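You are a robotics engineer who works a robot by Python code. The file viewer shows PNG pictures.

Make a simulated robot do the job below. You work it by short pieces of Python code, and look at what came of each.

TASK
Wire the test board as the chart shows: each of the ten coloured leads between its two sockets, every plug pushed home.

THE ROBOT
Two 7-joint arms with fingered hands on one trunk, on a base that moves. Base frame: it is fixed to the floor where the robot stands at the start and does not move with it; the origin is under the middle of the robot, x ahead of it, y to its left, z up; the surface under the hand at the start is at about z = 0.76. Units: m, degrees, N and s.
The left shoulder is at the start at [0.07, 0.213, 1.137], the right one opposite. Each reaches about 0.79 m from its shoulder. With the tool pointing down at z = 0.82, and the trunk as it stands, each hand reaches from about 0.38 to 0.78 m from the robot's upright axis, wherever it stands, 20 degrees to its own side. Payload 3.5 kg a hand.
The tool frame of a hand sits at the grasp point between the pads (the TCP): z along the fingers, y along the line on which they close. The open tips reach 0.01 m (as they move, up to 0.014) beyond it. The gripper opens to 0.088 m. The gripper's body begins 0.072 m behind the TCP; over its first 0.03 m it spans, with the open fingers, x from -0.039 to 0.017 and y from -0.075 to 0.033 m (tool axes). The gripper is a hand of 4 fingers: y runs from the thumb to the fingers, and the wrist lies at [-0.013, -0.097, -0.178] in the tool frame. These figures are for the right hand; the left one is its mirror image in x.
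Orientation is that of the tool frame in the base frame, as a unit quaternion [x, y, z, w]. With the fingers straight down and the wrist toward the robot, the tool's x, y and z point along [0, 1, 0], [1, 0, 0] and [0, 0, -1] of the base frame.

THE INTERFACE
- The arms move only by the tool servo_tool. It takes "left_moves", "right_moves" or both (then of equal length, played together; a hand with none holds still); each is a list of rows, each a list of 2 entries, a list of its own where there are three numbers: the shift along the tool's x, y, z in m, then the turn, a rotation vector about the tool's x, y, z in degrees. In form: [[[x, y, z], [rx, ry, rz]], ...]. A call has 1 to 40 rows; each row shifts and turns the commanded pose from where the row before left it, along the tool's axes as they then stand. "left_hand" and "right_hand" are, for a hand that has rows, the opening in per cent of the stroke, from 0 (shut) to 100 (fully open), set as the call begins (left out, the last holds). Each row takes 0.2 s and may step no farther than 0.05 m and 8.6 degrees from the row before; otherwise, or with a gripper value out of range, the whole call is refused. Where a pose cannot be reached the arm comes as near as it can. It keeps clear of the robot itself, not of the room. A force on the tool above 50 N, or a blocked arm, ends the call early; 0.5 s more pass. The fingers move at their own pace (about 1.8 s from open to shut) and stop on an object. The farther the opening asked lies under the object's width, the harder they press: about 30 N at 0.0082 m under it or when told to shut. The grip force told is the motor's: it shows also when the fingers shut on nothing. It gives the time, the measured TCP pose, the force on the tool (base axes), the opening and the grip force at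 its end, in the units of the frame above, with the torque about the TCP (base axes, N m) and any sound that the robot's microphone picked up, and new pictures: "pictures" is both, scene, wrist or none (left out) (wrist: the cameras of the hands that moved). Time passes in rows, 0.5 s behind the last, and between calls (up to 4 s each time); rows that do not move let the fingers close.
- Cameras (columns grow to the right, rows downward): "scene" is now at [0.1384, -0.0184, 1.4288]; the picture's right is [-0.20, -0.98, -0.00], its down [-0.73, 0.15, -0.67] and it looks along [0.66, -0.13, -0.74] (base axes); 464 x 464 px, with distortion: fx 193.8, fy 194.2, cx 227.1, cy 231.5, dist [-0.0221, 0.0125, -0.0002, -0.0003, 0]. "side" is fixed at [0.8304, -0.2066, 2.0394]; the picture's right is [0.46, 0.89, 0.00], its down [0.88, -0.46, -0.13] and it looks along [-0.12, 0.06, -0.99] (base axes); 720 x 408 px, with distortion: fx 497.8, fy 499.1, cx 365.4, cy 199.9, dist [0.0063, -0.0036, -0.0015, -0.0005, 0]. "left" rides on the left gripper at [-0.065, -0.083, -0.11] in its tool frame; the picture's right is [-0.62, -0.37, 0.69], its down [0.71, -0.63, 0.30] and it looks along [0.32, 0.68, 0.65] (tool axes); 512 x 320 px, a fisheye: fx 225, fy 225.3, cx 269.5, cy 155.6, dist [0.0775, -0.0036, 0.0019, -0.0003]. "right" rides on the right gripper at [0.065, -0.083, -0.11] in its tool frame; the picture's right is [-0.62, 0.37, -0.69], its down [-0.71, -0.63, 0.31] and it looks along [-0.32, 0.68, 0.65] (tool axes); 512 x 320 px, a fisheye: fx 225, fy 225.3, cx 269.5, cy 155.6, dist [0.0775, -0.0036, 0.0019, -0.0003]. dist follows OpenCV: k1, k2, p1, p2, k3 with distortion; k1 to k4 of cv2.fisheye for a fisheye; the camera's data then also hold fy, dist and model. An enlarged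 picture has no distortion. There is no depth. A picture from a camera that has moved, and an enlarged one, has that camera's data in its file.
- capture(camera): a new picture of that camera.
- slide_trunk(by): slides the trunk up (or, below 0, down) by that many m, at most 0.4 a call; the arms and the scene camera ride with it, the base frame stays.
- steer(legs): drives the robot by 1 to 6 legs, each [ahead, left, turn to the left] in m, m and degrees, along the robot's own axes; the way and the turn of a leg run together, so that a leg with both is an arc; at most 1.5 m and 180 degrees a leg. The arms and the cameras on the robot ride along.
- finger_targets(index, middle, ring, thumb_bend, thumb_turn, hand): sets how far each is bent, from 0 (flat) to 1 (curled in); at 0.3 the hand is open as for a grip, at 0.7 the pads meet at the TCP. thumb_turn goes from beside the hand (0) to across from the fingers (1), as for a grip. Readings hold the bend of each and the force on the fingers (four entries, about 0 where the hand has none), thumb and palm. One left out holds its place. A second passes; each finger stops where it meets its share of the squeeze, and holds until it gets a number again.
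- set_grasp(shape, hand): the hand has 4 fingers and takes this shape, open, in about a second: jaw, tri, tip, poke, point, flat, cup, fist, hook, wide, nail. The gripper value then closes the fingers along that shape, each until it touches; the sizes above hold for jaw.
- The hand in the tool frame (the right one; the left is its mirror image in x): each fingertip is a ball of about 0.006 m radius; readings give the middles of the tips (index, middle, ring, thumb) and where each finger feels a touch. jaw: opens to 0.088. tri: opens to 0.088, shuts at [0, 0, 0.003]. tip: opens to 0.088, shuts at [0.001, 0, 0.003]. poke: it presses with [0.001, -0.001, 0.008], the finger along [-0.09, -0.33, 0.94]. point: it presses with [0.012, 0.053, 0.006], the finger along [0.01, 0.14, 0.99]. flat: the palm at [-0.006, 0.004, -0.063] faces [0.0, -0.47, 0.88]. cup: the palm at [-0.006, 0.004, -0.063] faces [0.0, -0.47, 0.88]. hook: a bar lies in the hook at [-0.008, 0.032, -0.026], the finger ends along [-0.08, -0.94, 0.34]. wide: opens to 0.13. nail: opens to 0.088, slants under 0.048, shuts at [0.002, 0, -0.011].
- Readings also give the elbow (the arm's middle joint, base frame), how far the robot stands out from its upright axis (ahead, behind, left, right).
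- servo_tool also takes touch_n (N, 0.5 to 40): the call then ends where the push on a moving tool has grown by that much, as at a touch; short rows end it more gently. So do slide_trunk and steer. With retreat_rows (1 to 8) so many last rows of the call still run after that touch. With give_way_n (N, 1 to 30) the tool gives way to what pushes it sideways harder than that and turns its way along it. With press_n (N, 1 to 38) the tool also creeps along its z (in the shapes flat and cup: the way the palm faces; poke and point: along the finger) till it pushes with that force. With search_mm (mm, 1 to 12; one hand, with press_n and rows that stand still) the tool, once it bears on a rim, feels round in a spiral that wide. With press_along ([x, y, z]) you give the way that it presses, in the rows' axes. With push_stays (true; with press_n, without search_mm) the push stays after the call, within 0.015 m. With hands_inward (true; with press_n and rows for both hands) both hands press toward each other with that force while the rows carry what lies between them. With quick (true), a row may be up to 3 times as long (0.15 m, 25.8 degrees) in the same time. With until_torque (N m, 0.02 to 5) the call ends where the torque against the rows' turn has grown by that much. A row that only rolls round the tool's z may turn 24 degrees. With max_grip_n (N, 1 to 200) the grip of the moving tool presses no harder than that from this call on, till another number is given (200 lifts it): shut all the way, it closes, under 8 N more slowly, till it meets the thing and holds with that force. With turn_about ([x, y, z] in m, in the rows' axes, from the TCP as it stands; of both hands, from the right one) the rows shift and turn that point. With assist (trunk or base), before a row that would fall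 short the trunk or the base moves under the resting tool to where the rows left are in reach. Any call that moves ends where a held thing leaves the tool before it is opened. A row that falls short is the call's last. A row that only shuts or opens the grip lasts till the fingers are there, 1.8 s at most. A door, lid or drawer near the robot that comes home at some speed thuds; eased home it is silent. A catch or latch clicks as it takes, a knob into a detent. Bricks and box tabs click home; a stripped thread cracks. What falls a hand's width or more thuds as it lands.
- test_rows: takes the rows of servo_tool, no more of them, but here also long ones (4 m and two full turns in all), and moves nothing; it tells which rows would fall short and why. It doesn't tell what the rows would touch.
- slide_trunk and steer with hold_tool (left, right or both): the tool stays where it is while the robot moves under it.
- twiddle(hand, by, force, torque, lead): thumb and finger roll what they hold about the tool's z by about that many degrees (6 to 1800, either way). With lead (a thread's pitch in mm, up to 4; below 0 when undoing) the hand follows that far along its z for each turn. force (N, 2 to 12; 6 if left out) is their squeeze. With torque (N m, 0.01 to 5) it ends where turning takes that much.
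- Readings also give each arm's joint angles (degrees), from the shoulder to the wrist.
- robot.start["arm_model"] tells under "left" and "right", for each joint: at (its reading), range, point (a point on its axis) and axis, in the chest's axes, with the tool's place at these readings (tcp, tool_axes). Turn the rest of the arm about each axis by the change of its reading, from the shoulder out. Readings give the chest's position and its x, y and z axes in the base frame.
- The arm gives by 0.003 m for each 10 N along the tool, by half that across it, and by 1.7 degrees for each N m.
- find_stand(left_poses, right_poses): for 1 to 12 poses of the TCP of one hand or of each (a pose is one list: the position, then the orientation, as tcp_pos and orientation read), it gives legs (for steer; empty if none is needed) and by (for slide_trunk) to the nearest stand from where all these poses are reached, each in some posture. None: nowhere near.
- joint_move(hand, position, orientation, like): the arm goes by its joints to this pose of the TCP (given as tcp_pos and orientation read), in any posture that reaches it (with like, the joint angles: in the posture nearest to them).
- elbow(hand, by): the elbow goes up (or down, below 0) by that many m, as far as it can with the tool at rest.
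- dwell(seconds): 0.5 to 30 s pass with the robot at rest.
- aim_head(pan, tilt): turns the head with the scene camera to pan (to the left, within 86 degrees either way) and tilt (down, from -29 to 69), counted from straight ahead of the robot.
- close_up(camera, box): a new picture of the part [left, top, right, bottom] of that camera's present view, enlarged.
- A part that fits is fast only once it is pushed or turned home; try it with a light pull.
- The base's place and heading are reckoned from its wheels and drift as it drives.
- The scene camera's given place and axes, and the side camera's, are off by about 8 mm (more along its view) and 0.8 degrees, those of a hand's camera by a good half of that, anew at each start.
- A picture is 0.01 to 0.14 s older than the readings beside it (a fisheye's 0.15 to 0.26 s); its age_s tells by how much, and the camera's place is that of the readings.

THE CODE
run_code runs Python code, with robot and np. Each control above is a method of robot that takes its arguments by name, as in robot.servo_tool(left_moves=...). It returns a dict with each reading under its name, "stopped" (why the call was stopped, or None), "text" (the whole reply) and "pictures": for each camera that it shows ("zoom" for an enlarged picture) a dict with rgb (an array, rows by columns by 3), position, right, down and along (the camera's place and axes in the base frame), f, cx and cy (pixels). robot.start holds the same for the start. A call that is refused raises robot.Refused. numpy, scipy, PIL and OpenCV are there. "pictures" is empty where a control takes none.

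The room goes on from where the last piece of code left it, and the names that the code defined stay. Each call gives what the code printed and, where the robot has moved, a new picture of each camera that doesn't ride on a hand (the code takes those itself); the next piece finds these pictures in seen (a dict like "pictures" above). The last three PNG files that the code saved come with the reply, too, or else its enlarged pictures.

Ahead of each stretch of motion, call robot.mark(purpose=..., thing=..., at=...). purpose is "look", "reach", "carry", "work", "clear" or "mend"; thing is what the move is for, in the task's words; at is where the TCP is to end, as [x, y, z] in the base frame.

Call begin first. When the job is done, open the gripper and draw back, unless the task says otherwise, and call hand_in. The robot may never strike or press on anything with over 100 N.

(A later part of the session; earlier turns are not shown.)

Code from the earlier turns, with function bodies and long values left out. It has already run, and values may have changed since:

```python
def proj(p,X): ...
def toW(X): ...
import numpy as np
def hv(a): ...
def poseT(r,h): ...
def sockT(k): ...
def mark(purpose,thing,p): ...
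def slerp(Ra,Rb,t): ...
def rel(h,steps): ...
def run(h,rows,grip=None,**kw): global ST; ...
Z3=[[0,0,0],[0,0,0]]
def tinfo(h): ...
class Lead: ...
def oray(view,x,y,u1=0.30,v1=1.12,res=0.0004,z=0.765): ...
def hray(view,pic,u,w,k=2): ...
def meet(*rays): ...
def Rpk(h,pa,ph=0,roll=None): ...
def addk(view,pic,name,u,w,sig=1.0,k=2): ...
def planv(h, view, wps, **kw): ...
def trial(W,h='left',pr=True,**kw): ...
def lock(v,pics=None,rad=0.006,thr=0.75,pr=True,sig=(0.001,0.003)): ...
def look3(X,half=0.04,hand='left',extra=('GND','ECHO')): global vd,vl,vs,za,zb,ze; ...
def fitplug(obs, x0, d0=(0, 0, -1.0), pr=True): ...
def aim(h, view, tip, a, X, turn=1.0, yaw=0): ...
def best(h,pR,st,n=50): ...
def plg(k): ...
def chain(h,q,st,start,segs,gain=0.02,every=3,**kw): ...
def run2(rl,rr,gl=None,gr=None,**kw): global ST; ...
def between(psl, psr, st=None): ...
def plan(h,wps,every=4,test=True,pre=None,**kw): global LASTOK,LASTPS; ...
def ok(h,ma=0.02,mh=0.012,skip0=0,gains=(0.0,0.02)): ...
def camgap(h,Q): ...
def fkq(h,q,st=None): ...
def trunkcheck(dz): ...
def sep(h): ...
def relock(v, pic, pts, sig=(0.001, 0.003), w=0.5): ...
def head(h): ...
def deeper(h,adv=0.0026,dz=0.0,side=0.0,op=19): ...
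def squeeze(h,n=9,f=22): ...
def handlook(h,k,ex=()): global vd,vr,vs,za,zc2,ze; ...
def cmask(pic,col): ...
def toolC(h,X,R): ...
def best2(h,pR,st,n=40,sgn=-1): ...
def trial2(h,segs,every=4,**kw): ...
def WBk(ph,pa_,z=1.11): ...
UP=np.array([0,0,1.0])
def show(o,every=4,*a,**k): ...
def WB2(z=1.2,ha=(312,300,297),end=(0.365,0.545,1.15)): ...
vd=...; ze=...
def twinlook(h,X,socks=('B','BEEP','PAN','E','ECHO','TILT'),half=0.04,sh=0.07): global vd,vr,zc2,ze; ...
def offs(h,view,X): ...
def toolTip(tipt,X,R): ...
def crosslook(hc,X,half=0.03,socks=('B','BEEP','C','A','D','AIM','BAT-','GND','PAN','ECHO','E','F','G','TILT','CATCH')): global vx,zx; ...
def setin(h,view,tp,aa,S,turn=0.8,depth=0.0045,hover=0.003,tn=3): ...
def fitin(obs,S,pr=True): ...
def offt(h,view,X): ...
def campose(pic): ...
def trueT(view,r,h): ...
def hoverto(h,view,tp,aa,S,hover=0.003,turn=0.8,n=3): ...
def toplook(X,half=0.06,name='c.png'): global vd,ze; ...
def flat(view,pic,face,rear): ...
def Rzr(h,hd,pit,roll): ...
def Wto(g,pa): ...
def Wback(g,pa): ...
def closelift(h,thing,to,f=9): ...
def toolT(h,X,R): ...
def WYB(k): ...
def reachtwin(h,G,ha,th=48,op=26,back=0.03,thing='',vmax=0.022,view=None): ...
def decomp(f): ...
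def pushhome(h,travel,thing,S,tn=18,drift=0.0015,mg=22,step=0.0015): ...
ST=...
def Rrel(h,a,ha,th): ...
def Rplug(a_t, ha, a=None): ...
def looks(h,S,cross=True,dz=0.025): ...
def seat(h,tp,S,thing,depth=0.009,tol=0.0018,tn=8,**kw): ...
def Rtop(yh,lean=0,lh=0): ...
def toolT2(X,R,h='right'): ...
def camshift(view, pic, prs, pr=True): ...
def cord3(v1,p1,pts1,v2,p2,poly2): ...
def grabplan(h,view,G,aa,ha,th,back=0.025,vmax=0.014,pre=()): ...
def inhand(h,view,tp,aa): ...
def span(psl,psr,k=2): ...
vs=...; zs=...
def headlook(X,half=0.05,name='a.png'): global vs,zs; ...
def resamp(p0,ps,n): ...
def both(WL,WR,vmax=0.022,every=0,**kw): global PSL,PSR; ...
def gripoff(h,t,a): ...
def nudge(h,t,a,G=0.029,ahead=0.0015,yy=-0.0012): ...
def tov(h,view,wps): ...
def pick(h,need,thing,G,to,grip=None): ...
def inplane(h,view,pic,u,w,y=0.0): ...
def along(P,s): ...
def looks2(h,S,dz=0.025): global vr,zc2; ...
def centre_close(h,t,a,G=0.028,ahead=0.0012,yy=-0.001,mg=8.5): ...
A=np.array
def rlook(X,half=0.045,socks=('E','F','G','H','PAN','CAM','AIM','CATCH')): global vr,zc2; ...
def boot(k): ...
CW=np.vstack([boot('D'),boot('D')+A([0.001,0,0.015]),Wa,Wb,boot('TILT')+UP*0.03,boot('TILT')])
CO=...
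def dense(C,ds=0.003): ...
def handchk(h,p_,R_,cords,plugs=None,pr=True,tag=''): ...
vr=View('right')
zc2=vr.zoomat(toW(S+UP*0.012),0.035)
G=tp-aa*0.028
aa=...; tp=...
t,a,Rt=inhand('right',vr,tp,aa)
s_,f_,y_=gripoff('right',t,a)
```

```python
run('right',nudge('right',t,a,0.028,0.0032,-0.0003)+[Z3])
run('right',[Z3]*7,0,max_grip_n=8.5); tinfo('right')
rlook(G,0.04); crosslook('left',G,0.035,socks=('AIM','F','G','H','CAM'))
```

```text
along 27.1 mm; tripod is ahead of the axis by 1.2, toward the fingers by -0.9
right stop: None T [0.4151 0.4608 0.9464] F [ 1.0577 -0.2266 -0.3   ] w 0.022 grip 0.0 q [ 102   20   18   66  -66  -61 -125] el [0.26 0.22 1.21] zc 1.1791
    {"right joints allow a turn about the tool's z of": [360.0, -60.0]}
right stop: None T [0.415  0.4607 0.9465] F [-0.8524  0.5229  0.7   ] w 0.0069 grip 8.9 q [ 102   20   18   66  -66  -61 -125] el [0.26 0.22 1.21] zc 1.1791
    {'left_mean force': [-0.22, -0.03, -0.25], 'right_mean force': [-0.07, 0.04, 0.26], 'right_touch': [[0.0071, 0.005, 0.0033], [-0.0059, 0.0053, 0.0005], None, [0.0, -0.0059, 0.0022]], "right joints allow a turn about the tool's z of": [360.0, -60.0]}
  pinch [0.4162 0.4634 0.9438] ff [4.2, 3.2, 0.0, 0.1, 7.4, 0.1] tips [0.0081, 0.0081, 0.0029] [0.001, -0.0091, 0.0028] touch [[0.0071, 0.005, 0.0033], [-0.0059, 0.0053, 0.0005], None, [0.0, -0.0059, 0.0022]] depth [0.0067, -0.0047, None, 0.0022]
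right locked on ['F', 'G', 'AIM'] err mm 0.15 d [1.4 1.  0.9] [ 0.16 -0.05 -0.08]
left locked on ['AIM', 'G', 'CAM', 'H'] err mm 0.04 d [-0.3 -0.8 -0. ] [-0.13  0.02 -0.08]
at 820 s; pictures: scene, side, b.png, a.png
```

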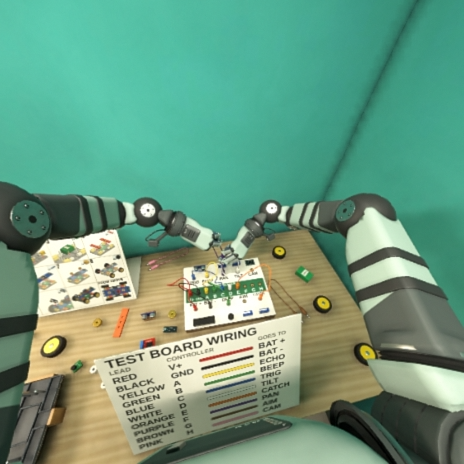

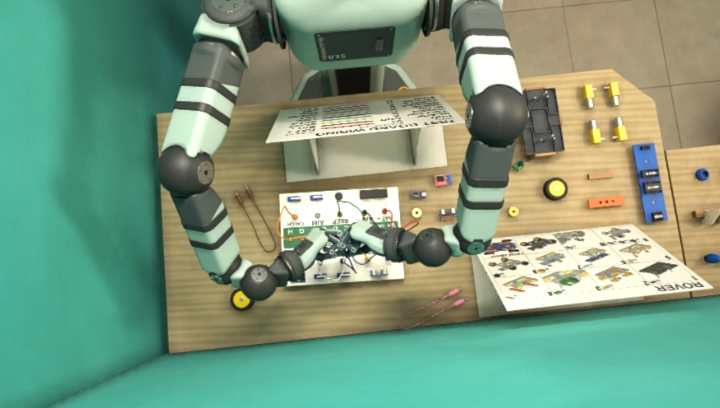

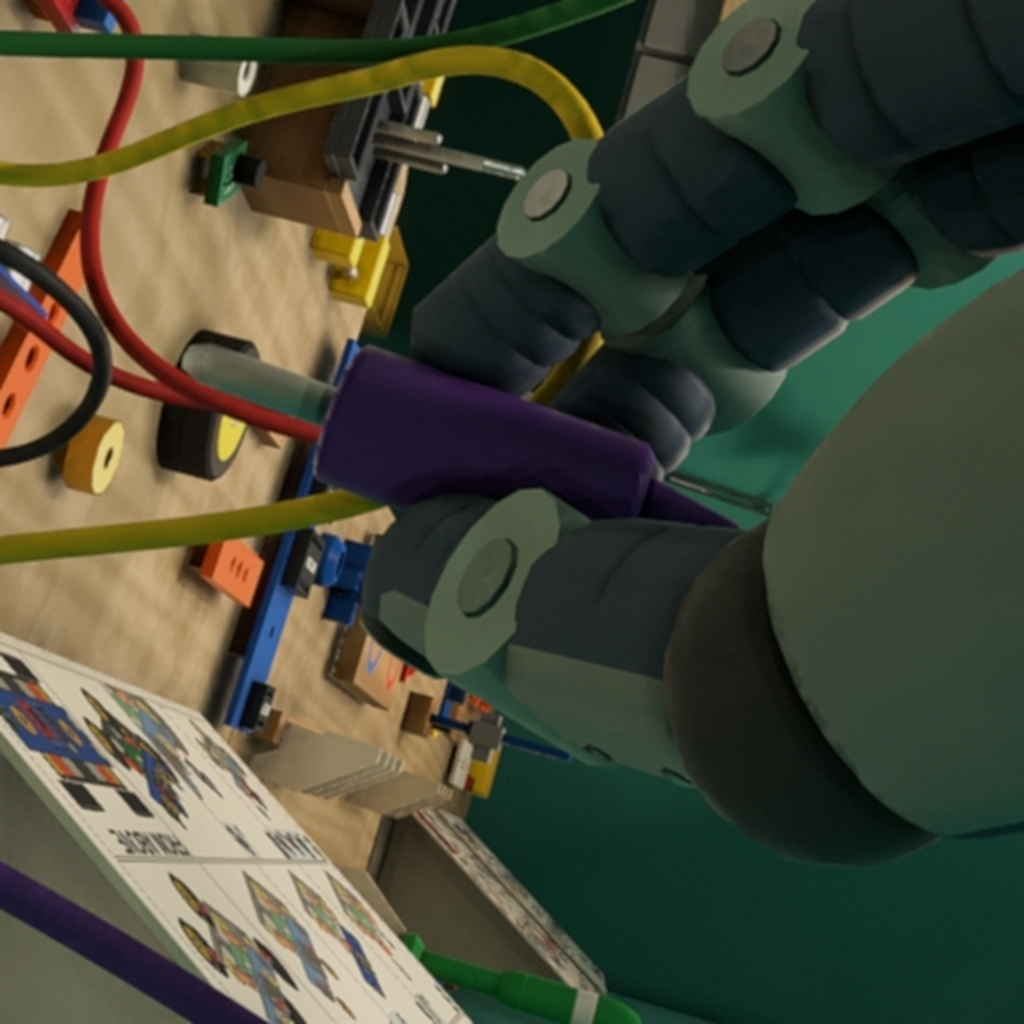

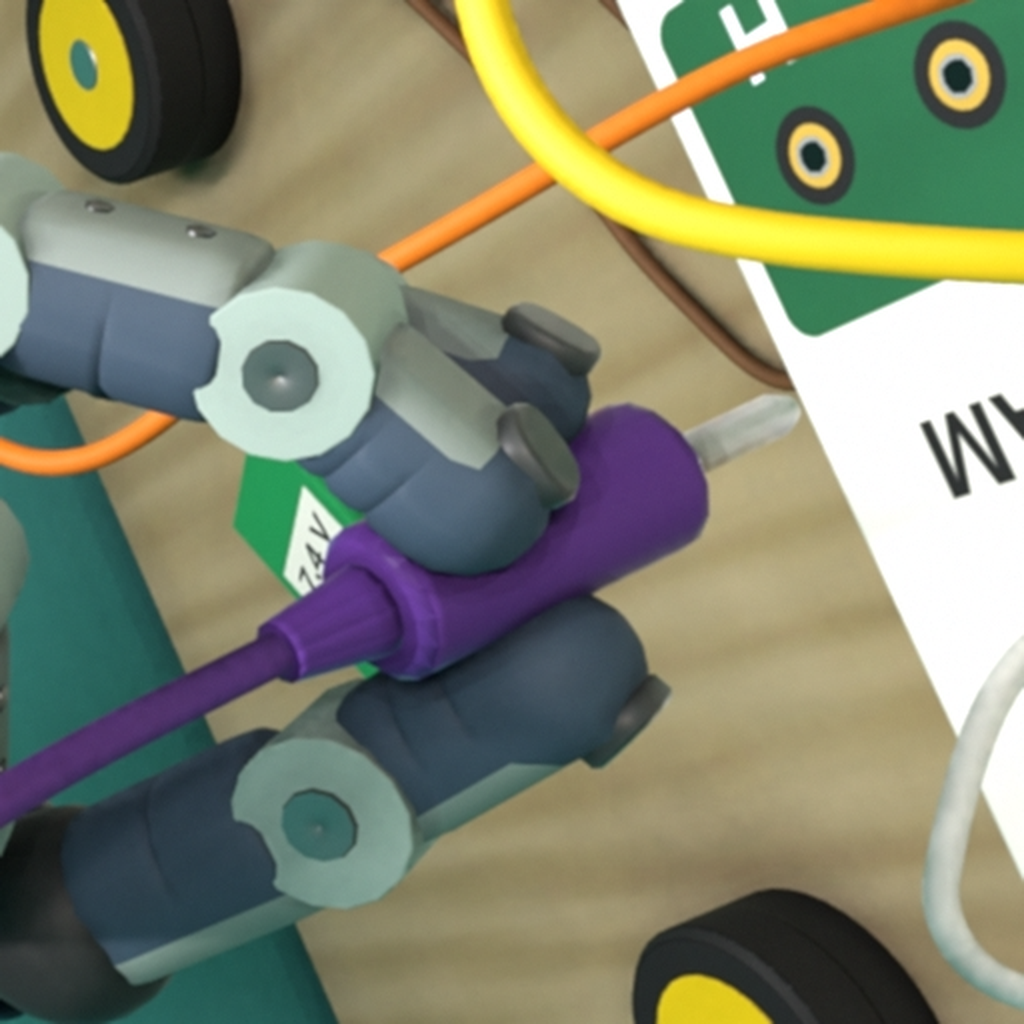

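```python
tp,aa=fitplug([(vr,zc2,'tip',182,356),(vr,zc2,'face',343,410),(vr,zc2,'rear',632,507),(vx,zx,'tip',800,404),(vx,zx,'rear',384,601),(vx,zx,'boot',283,650)],A([0.41,0.46,0.92]))
tR,aR,Rt=inhand('right',vr,tp,aa); gripoff('right',tR,aR)
S=sockT('F'); print(S)
Rp=Rplug(aR,78)
tips=[A([0.42,0.41,0.928]),A([0.427,0.366,0.905]),A([0.426,0.355,0.855]),A([0.412,0.36,0.819]),A([0.39,0.378,0.809]),S+UP*0.008]
WR=tov('right',vr,[toolTip(tR,x,slerp(Rt,Rp,min(1,0.4+0.4*i))) for i,x in enumerate(tips)])
rows=plan('right',WR,vmax=0.016); good=ok('right')
for i,(p_,R_) in enumerate(LASTPS):
    handchk('right',p_,R_,{'O':CO,'W':CW},tag='%d %s'%(i,np.round(p_,3)))
```

```text
plug tip [0.4137 0.4593 0.9188] dir [-0.076 -0.005 -0.997] tilt 4.4 heading -176 max res mm 0.76
in tool [ 0.024  -0.0032  0.0168] [ 0.7616 -0.0643  0.6449] th 49.8
along 27.7 mm; tripod is ahead of the axis by 5.4, toward the fingers by 1.2
[0.3775 0.389  0.7975]
gain 0.0 arm 0.063 chart @17 hand 0.017 plugs @17 maxerr 0.000 end q [  78   24   23   43  -80  -74 -129]
   0 [0.415 0.457 0.948] q [ 101   22   22   65  -63  -63 -127] e 0.000 arm 0.115 chart hand 0.114 plugs self 0.10
   4 [0.422 0.403 0.955] q [  98   30   32   61  -53  -79 -136] e 0.000 arm 0.119 chart hand 0.119 wallB self 0.12
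   8 [0.426 0.361 0.917] q [  88   32   41   50  -48  -91 -145] e 0.000 arm 0.100 chart hand 0.087 plugs self 0.12
   12 [0.418 0.358 0.858] q [  78   29   43   41  -48  -92 -150] e 0.000 arm 0.074 chart hand 0.047 plugs self 0.11
   16 [0.379 0.387 0.834] q [  84   27   23   55  -60  -73 -148] e 0.000 arm 0.081 chart hand 0.018 plugs self 0.11
   17 [0.376 0.39  0.833] q [  85   26   21   56  -60  -72 -149] e 0.000 arm 0.083 chart hand 0.017 plugs self 0.11
gain 0.02 arm 0.073 chart @13 hand 0.017 plugs @17 maxerr 0.000 end q [  85   26   21   56  -60  -72 -149]
18 rows: every row is in reach
0 [0.415 0.457 0.948] 
1 [0.416 0.447 0.952] 
2 [0.418 0.432 0.955] 
3 [0.42  0.417 0.956] 
4 [0.422 0.403 0.955] 
5 [0.424 0.389 0.95 ] 
6 [0.425 0.376 0.942] 
7 [0.426 0.366 0.931] 
8 [0.426 0.361 0.917] 
9 [0.426 0.358 0.902] O 1 at [0.382 0.343 0.919] (tool [ 0.006  0.039 -0.029]) len 0
10 [0.425 0.356 0.887] O 2 at [0.383 0.345 0.917] (tool [-0.007  0.04  -0.034]) len 0
11 [0.423 0.357 0.872] 
12 [0.418 0.358 0.858] 
13 [0.409 0.362 0.846] O 1 at [0.38  0.338 0.922] (tool [-0.037  0.027 -0.071]) len 0
14 [0.398 0.37  0.84 ] O 1 at [0.382 0.343 0.919] (tool [-0.039  0.014 -0.074]) len 0
15 [0.387 0.38  0.837] O 1 at [0.379 0.336 0.923] (tool [-0.037  0.002 -0.091]) len 0
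16 [0.379 0.387 0.834] E 15 | O -3 at [0.38  0.338 0.922] (tool [-0.036 -0.008 -0.093]) len 27
17 [0.376 0.39  0.833] E 13 | O -3 at [0.38  0.338 0.922] (tool [-0.036 -0.011 -0.095]) len 33
at 820 s; pictures: scene, side
```

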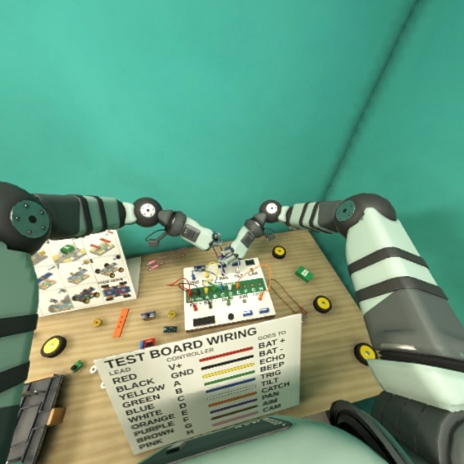

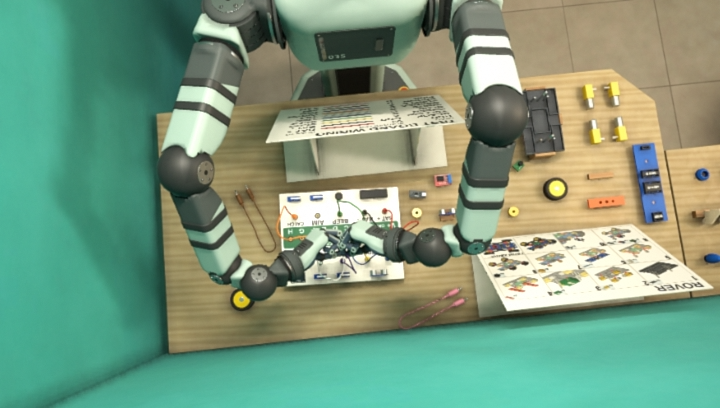

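```python
if good:
    b=-hv(304)
    mark('clear','purple cord',poseT(ST,'left')[0]+b*0.048)
    run('left',[Z3]*2+rel('left',[b*0.012,b*0.018,b*0.018]),30)
    print(ST['stopped'])
    if not ST['stopped']:
        mark('carry','purple plug to F',WR[-1][0])
        run('right',rows+[Z3]*2); print(ST['stopped']); tinfo('right')
        rlook(S+UP*0.022,0.04); crosslook('left',S+UP*0.02,0.035,socks=('AIM','F','G','H','CAM')); toplook(S+UP*0.03,0.04,'c.png')
```

```text
left stop: None T [0.3984 0.5173 1.0206] F [-0.2789 -0.1104  1.1   ] w 0.0258 grip 0.1 q [ 128    0    0   92  -68  -26 -124] el [0.23 0.74 1.33] zc 1.1791
    {'right_touch': [[0.0074, 0.005, 0.0043], [-0.0052, 0.0042, 0.0014], None, [0.0012, -0.0058, 0.0024]], "left joints allow a turn about the tool's z of": [40.0, -130.0]}
None
right stop: None T [0.375  0.3915 0.8337] F [-0.4106 -0.5928  0.6   ] w 0.0078 grip 8.7 q [  83   24   16   51  -75  -68 -137] el [0.25 0.21 1.12] zc 1.1789
    {'left_mean force': [0.17, -0.11, -0.11], 'right_mean force': [0.15, -0.35, -0.11], 'right_touch': [[0.007, 0.0048, 0.0036], [-0.0058, 0.0029, 0.0006], None, [0.0012, -0.0061, 0.0014]], "right joints allow a turn about the tool's z of": [360.0, -30.0]}
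None
  pinch [0.376  0.3944 0.8311] ff [4.5, 2.8, 0.0, 0.0, 7.5, 0.0] tips [0.0081, 0.0081, 0.0029] [-0.0001, -0.0097, 0.0021] touch [[0.007, 0.0048, 0.0036], [-0.0058, 0.0029, 0.0006], None, [0.0012, -0.0061, 0.0014]] depth [0.0074, -0.0042, None, 0.0022]
right locked on ['F', 'H', 'CAM', 'G'] err mm 0.05 d [1.6 1.3 1.7] [-0.04  0.08 -0.23]
left no sockets
side locked on ['AIM', 'CAM'] err mm 0.09 d [0.  0.  0.1] [-0.   -0.01  0.02]
at 827 s; pictures: scene, side, b.png, a.png, c.png
```

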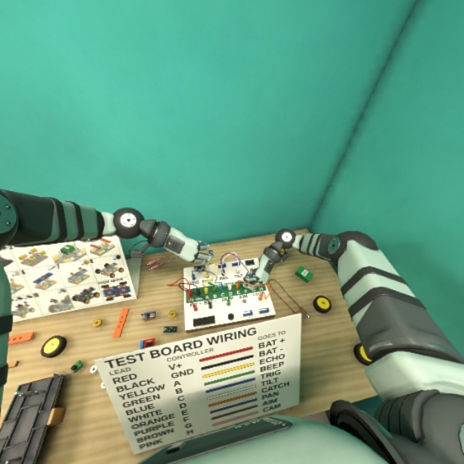

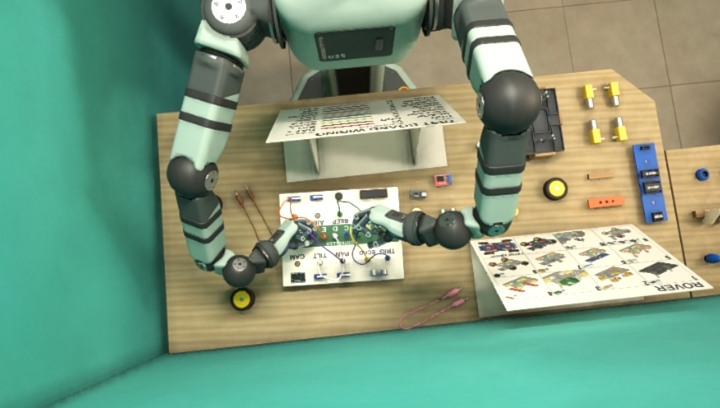

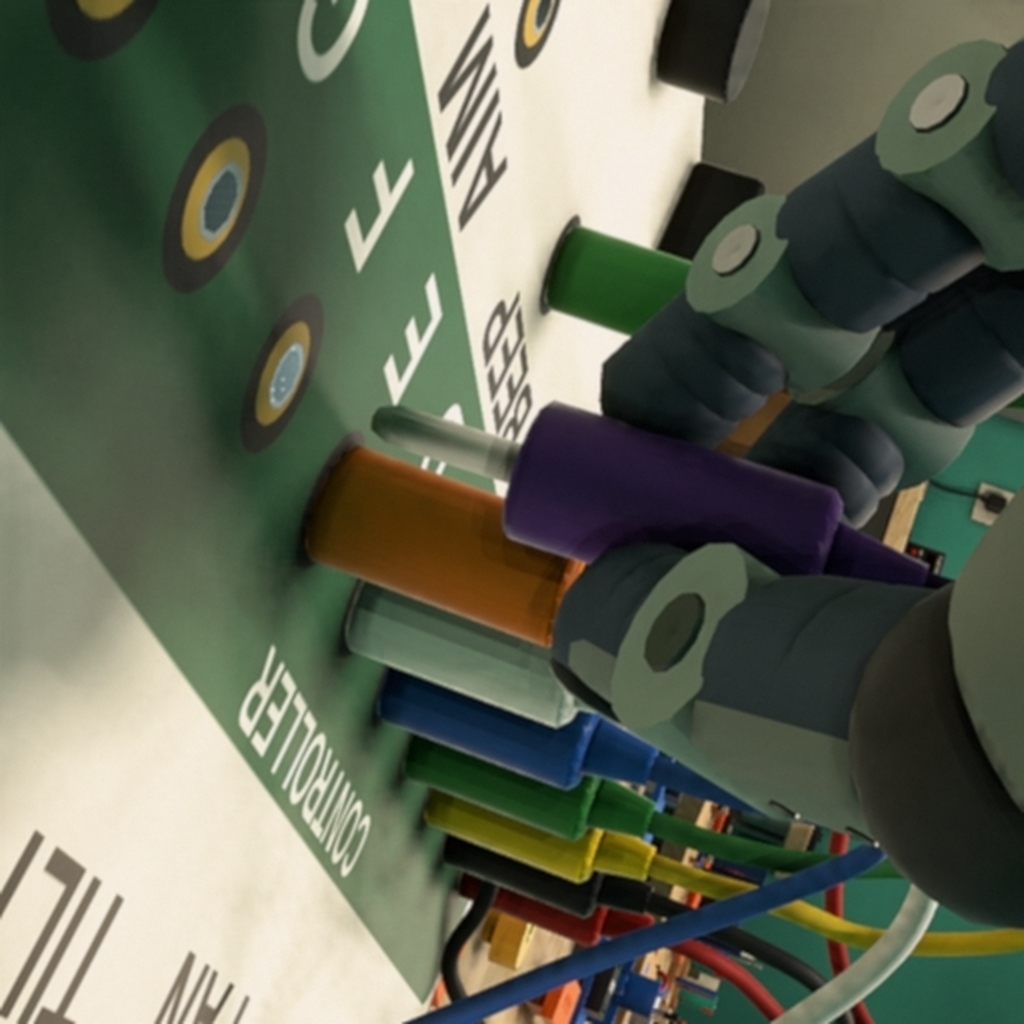

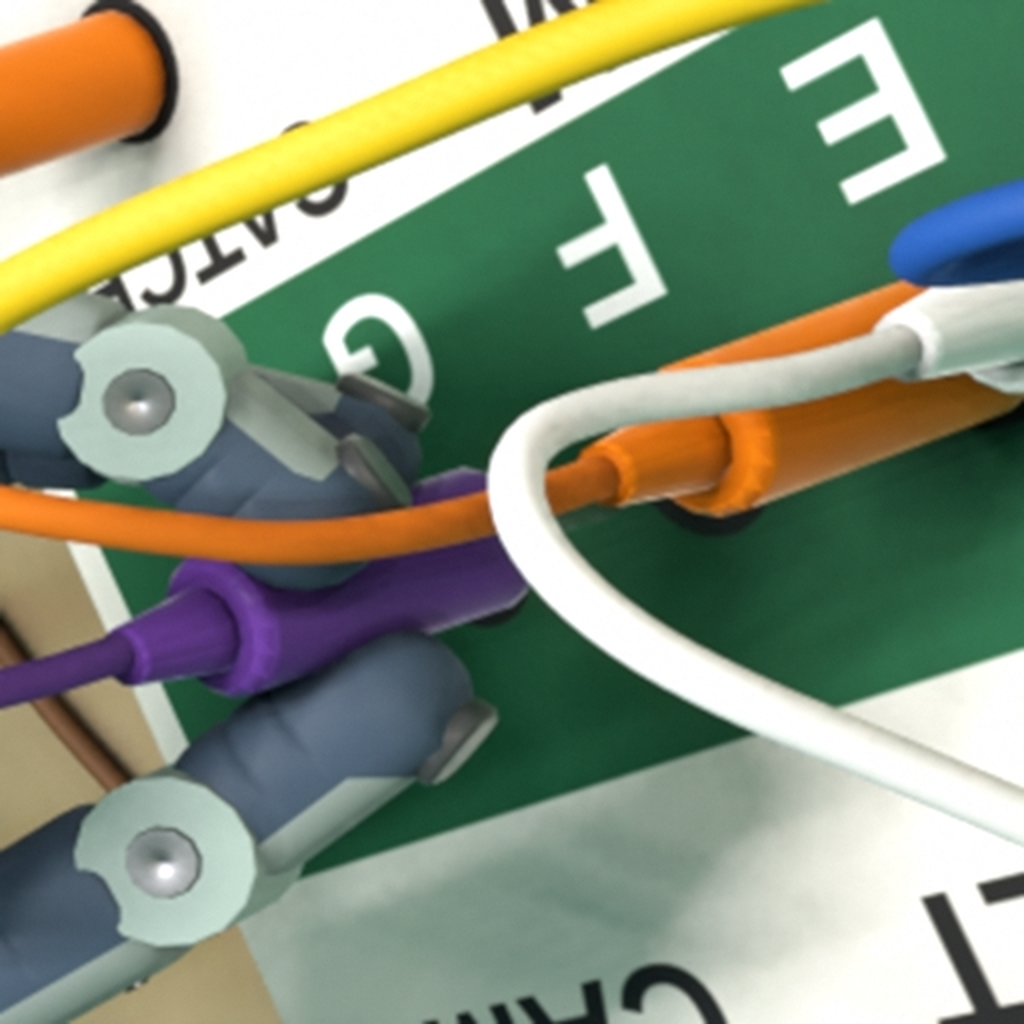

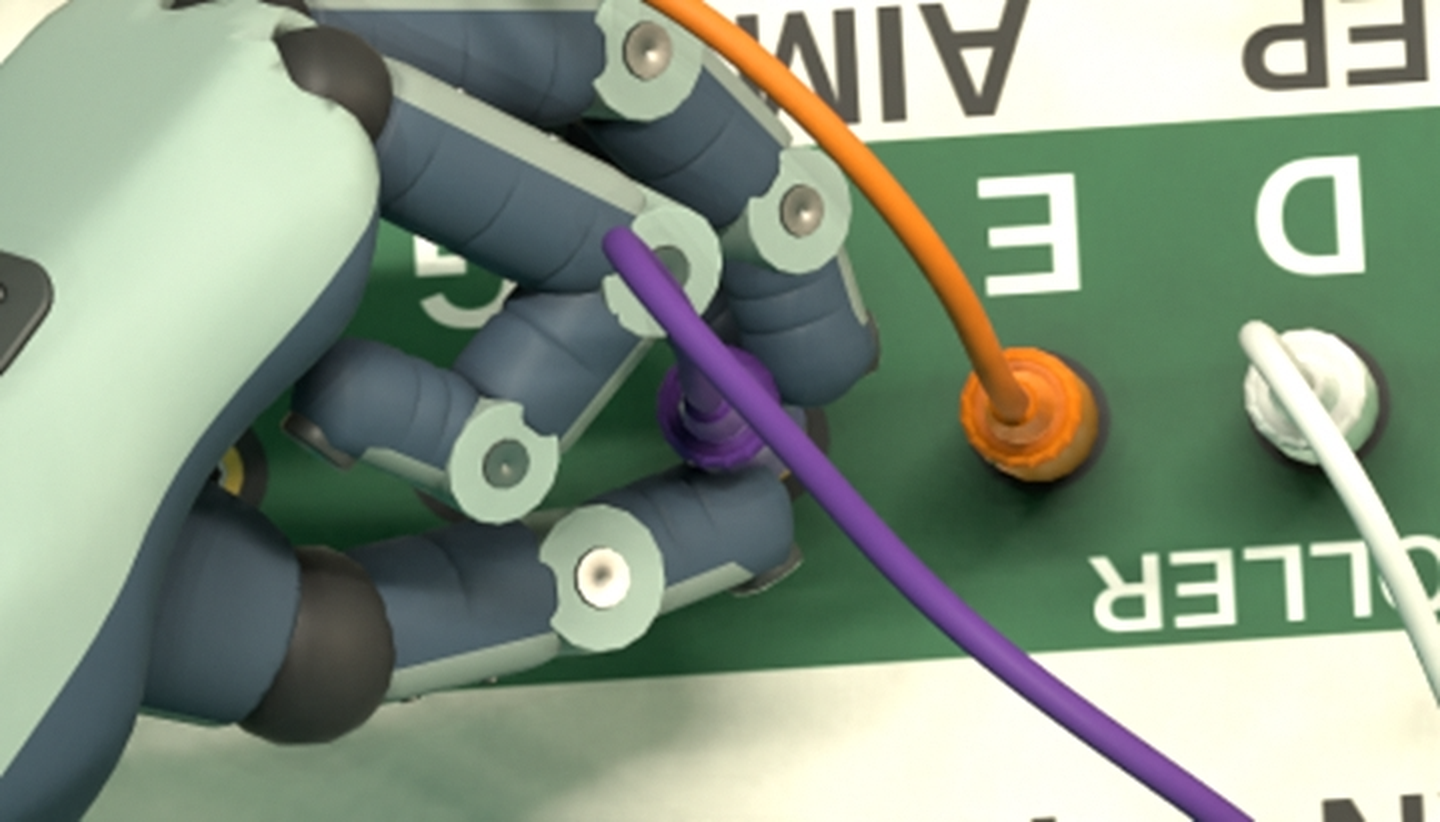

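```python
vx.d=np.r_[A([-0.3,-0.8,0])*1e-3,np.radians([-0.12,0.02,-0.06])]
eE=np.ravel(proj(vx.fix(zx),toW(sockT('E')+UP*0.025)))*2+0.5; print('E rear predicted',eE, 'boot',np.ravel(proj(vx.fix(zx),toW(sockT('E')+UP*0.0335)))*2+0.5)
print('ceil E rear',np.ravel(proj(vd.fix(ze),toW(sockT('E')+UP*0.025)))*2+0.5)
tp,aa=fitplug([(vr,zc2,'tip',372,422),(vr,zc2,'face',532,469),(vd,ze,'rear',718,408)],S+UP*0.008); print((tp-S)*1000)
tp,aa=fitplug([(vr,zc2,'tip',372,422),(vr,zc2,'face',532,469),(vd,ze,'rear',718,408),(vx,zx,'rear',225,626),(vx,zx,'boot',131,655)],S+UP*0.008); print((tp-S)*1000)
pt_,Rt=trueT(vr,ST,'right'); print('in-hand',(pt_+Rt@tR-S)*1000,Rt@aR)
```

```text
E rear predicted [718.2752 437.852 ] boot [623.9833 472.8677]
ceil E rear [1017.6249  406.2521]
plug tip [0.3799 0.3857 0.8074] dir [ 0.072 -0.118 -0.99 ] tilt 8.0 heading -59 max res mm 0.20
[ 2.4492 -3.3843  9.9042]
plug tip [0.3795 0.3871 0.8073] dir [ 0.066 -0.072 -0.995] tilt 5.6 heading -48 max res mm 0.53
[ 2.044  -1.9933  9.7894]
in-hand [1.0322 0.2327 8.5279] [ 0.0037 -0.0063 -1.    ]
at 827 s; pictures: none, as the robot has not moved
```

```python
from PIL import Image, ImageDraw
def overlay(view,pic,name,axes):
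    im=Image.fromarray(pic['rgb']); im=im.resize((im.width*2,im.height*2),Image.BICUBIC); d=ImageDraw.Draw(im)
    f=view.fix(pic)
    for tip,a,col in axes:
        a=np.array(a,float); e1=np.cross(a,[1,0,0.]); e1/=np.linalg.norm(e1); e2=np.cross(a,e1)
        P_=lambda X: tuple(np.ravel(proj(f,toW(X)))*2+0.5)
        d.line([P_(tip),P_(tip-a*0.047)],fill=col,width=1)
        for s,r in ((0,0.001),(0.0135,0.0065),(0.0385,0.0065),(0.047,0.0026)):
            d.line([P_(tip-a*s+r*(np.cos(x)*e1+np.sin(x)*e2)) for x in np.linspace(0,2*np.pi,25)],fill=col,width=1)
    im.save(name)
ax=[(sockT('E')-UP*0.0135,-UP,(0,255,255)),(sockT('D')-UP*0.0135,-UP,(0,255,255)),(pt_+Rt@tR,Rt@aR,(255,255,0)),(tp,aa,(255,0,0))]
overlay(vr,zc2,'b.png',ax); overlay(vx,zx,'a.png',ax); overlay(vd,ze,'c.png',ax)
```

```text
at 827 s; pictures: b.png, a.png, c.png
```

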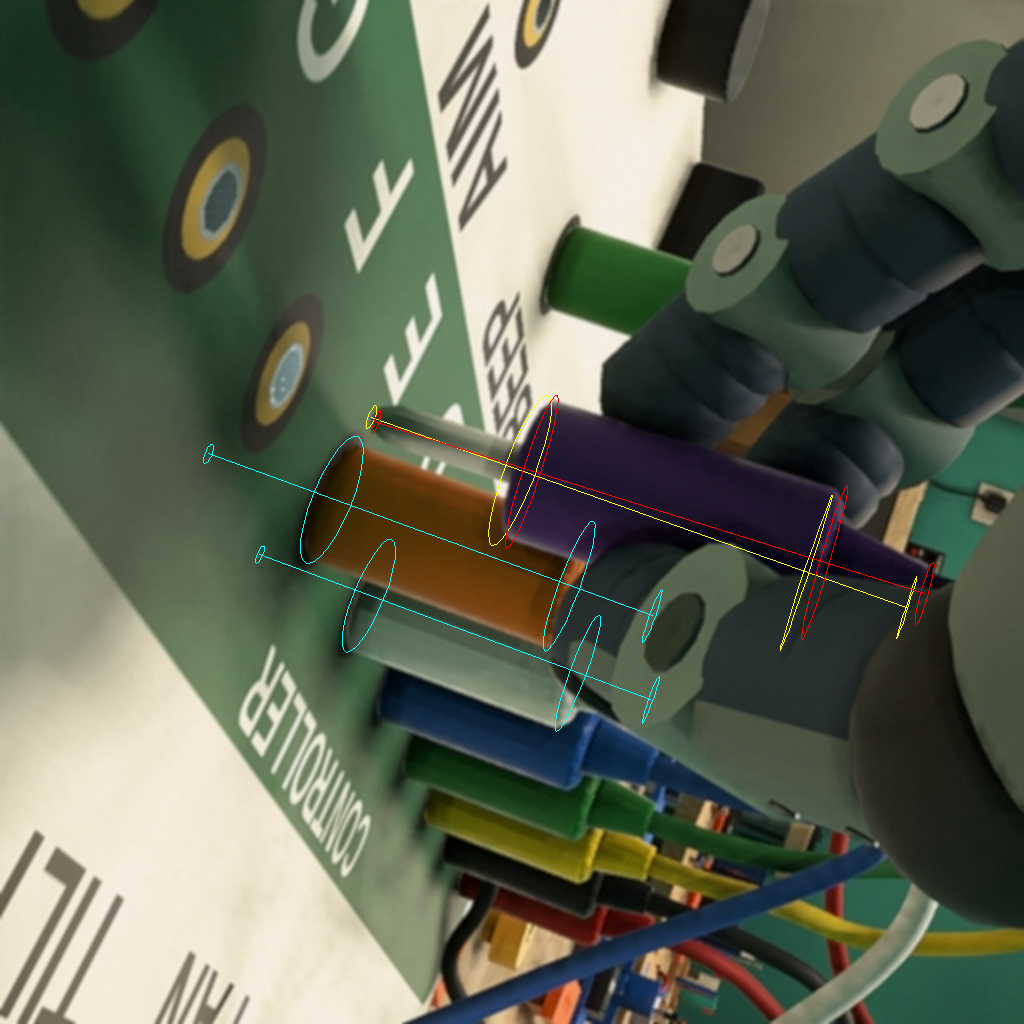

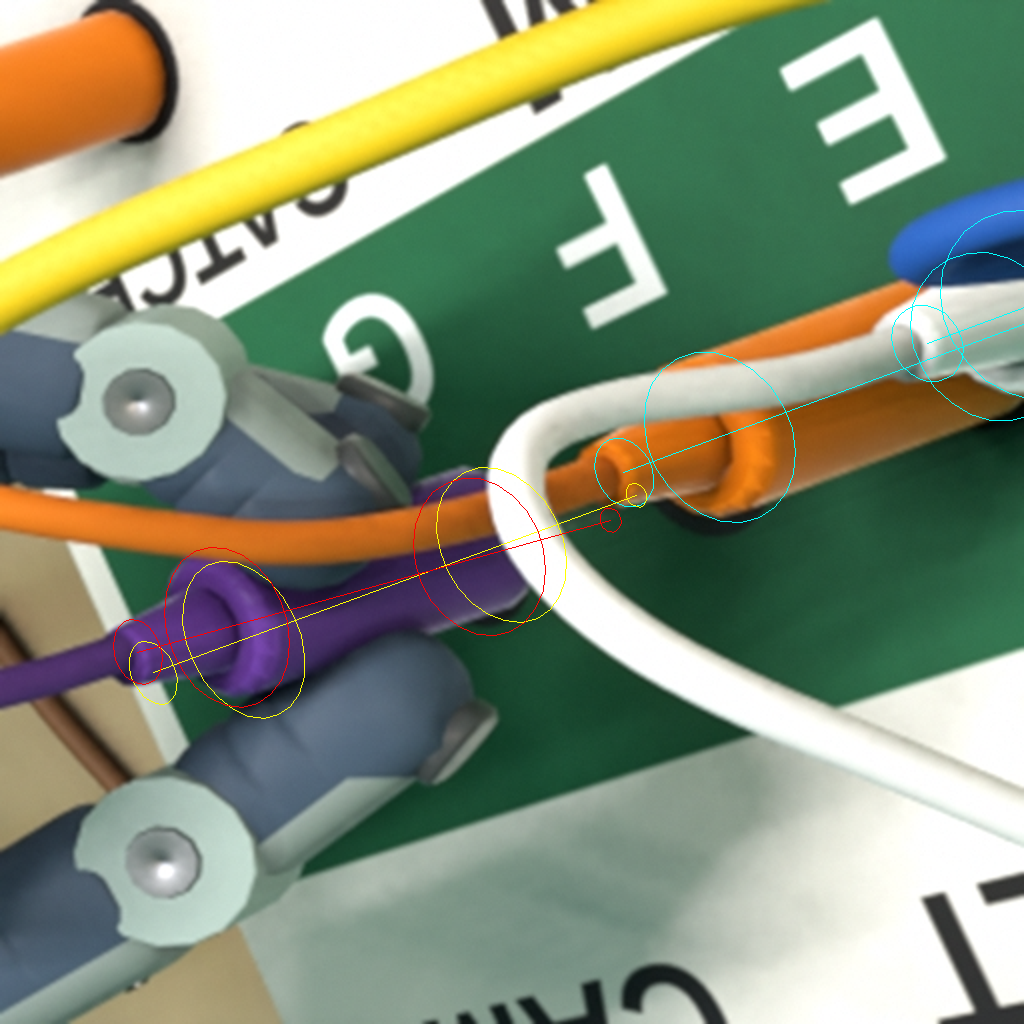

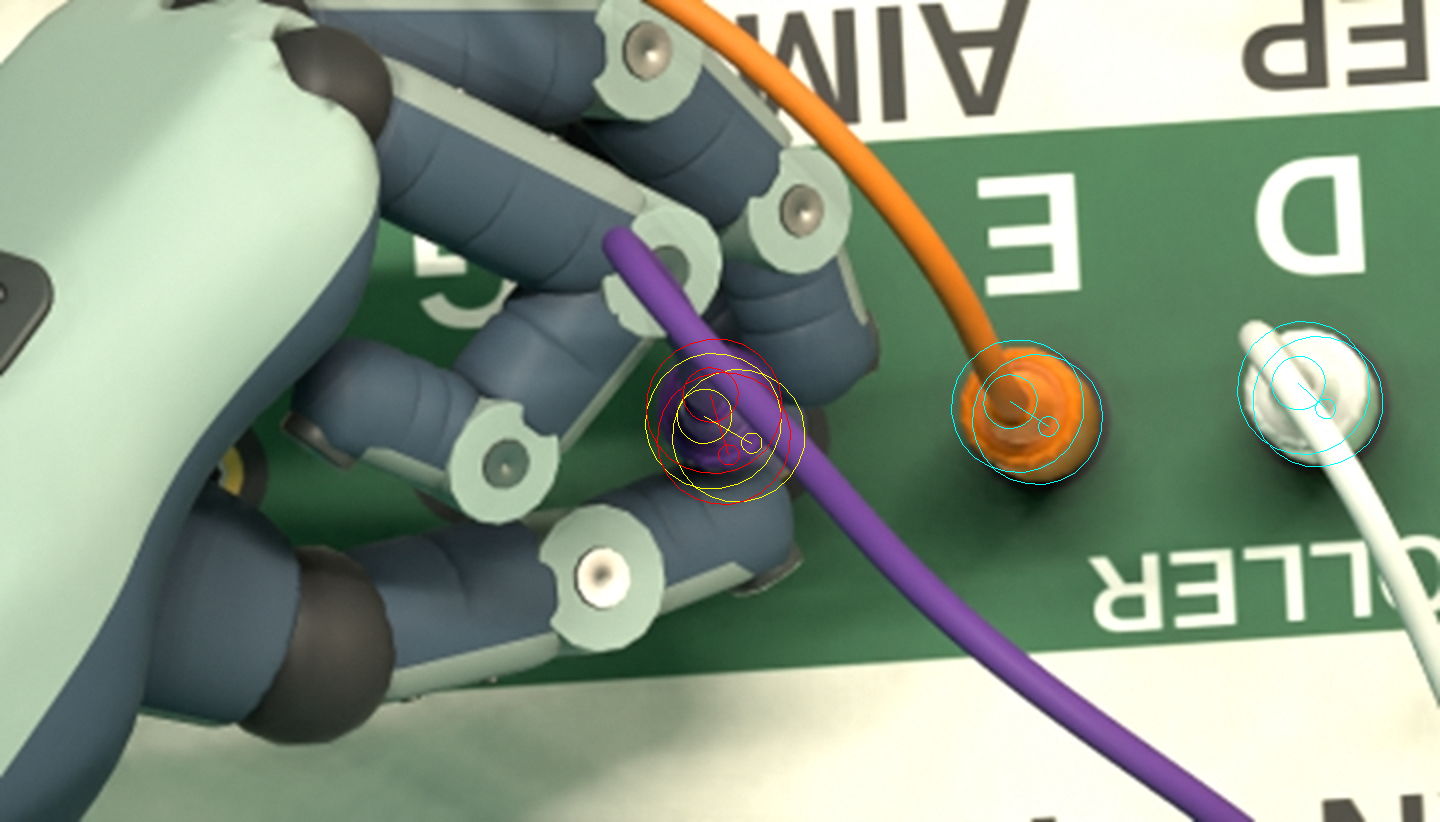

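```python
tp,aa=fitplug([(vr,zc2,'tip',372,422),(vr,zc2,'face',532,469),(vr,zc2,'rear',820,560),(vd,ze,'rear',711,404),(vx,zx,'face',480,542),(vx,zx,'rear',233,625),(vx,zx,'boot',139,654)],S+UP*0.008); print((tp-S)*1000)
inhand('right',vr,tp,aa)
```

```text
plug tip [0.3788 0.3883 0.8068] dir [ 0.051 -0.038 -0.998] tilt 3.6 heading -37 max res mm 0.45
[ 1.3557 -0.794   9.299 ]
in tool [ 0.024  -0.0038  0.0156] [ 0.7692 -0.1179  0.6281] th 51.1
at 827 s; pictures: none, as the robot has not moved
```

```python
tR,aR,_=inhand('right',vr,tp,aa)
run('right',hoverto('right',vr,tp,aa,S,hover=0.003)+[Z3]*2)
print(ST['stopped']); tinfo('right')
rlook(S+UP*0.02,0.04); crosslook('left',S+UP*0.02,0.035,socks=('AIM',)); toplook(S+UP*0.03,0.04,'c.png')
vx.d=np.r_[A([-0.3,-0.8,0])*1e-3,np.radians([-0.12,0.02,-0.06])]
pt_,Rt=trueT(vr,ST,'right'); print('in-hand',(pt_+Rt@tR-S)*1000,Rt@aR)
ax=[(sockT('E')-UP*0.0135,-UP,(0,255,255)),(pt_+Rt@tR,Rt@aR,(255,255,0))]
overlay(vr,zc2,'b.png',ax); overlay(vx,zx,'a.png',ax); overlay(vd,ze,'c.png',ax)
```

```text
in tool [ 0.024  -0.0038  0.0156] [ 0.7692 -0.1179  0.6281] th 51.1
move [-0.2 -0.1 -6.2]
right stop: None T [0.3762 0.3892 0.8274] F [-0.186  -0.0736 -0.1   ] w 0.0078 grip 8.7 q [  78   27   29   48  -69  -78 -138] el [0.24 0.2  1.1 ] zc 1.1789
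    {'left_mean force': [-0.09, 0.07, -0.24], 'right_mean force': [-0.07, 0.11, 0.31], 'right_touch': [[0.0067, 0.0047, 0.004], [-0.0064, 0.0038, 0.0012], None, [0.0012, -0.006, 0.0019]], "right joints allow a turn about the tool's z of": [360.0, -40.0]}
None
  pinch [0.377  0.3921 0.8248] ff [4.5, 2.7, 0.0, 0.1, 7.4, 0.1] tips [0.0081, 0.0081, 0.0029] [-0.0001, -0.0097, 0.0021] touch [[0.0067, 0.0047, 0.004], [-0.0064, 0.0038, 0.0012], None, [0.0012, -0.006, 0.0019]] depth [0.0072, -0.0046, None, 0.0027]
right locked on ['H', 'CAM'] err mm 0.03 d [2.  0.7 1.7] [ 0.1   0.08 -0.13]
left no sockets
side locked on ['AIM', 'CAM'] err mm 0.08 d [0.  0.  0.1] [-0.   -0.01  0.02]
in-hand [-1.0991 -0.0591  1.9745] [ 0.0109 -0.0039 -0.9999]
at 828 s; pictures: scene, side, b.png, a.png, c.png
```

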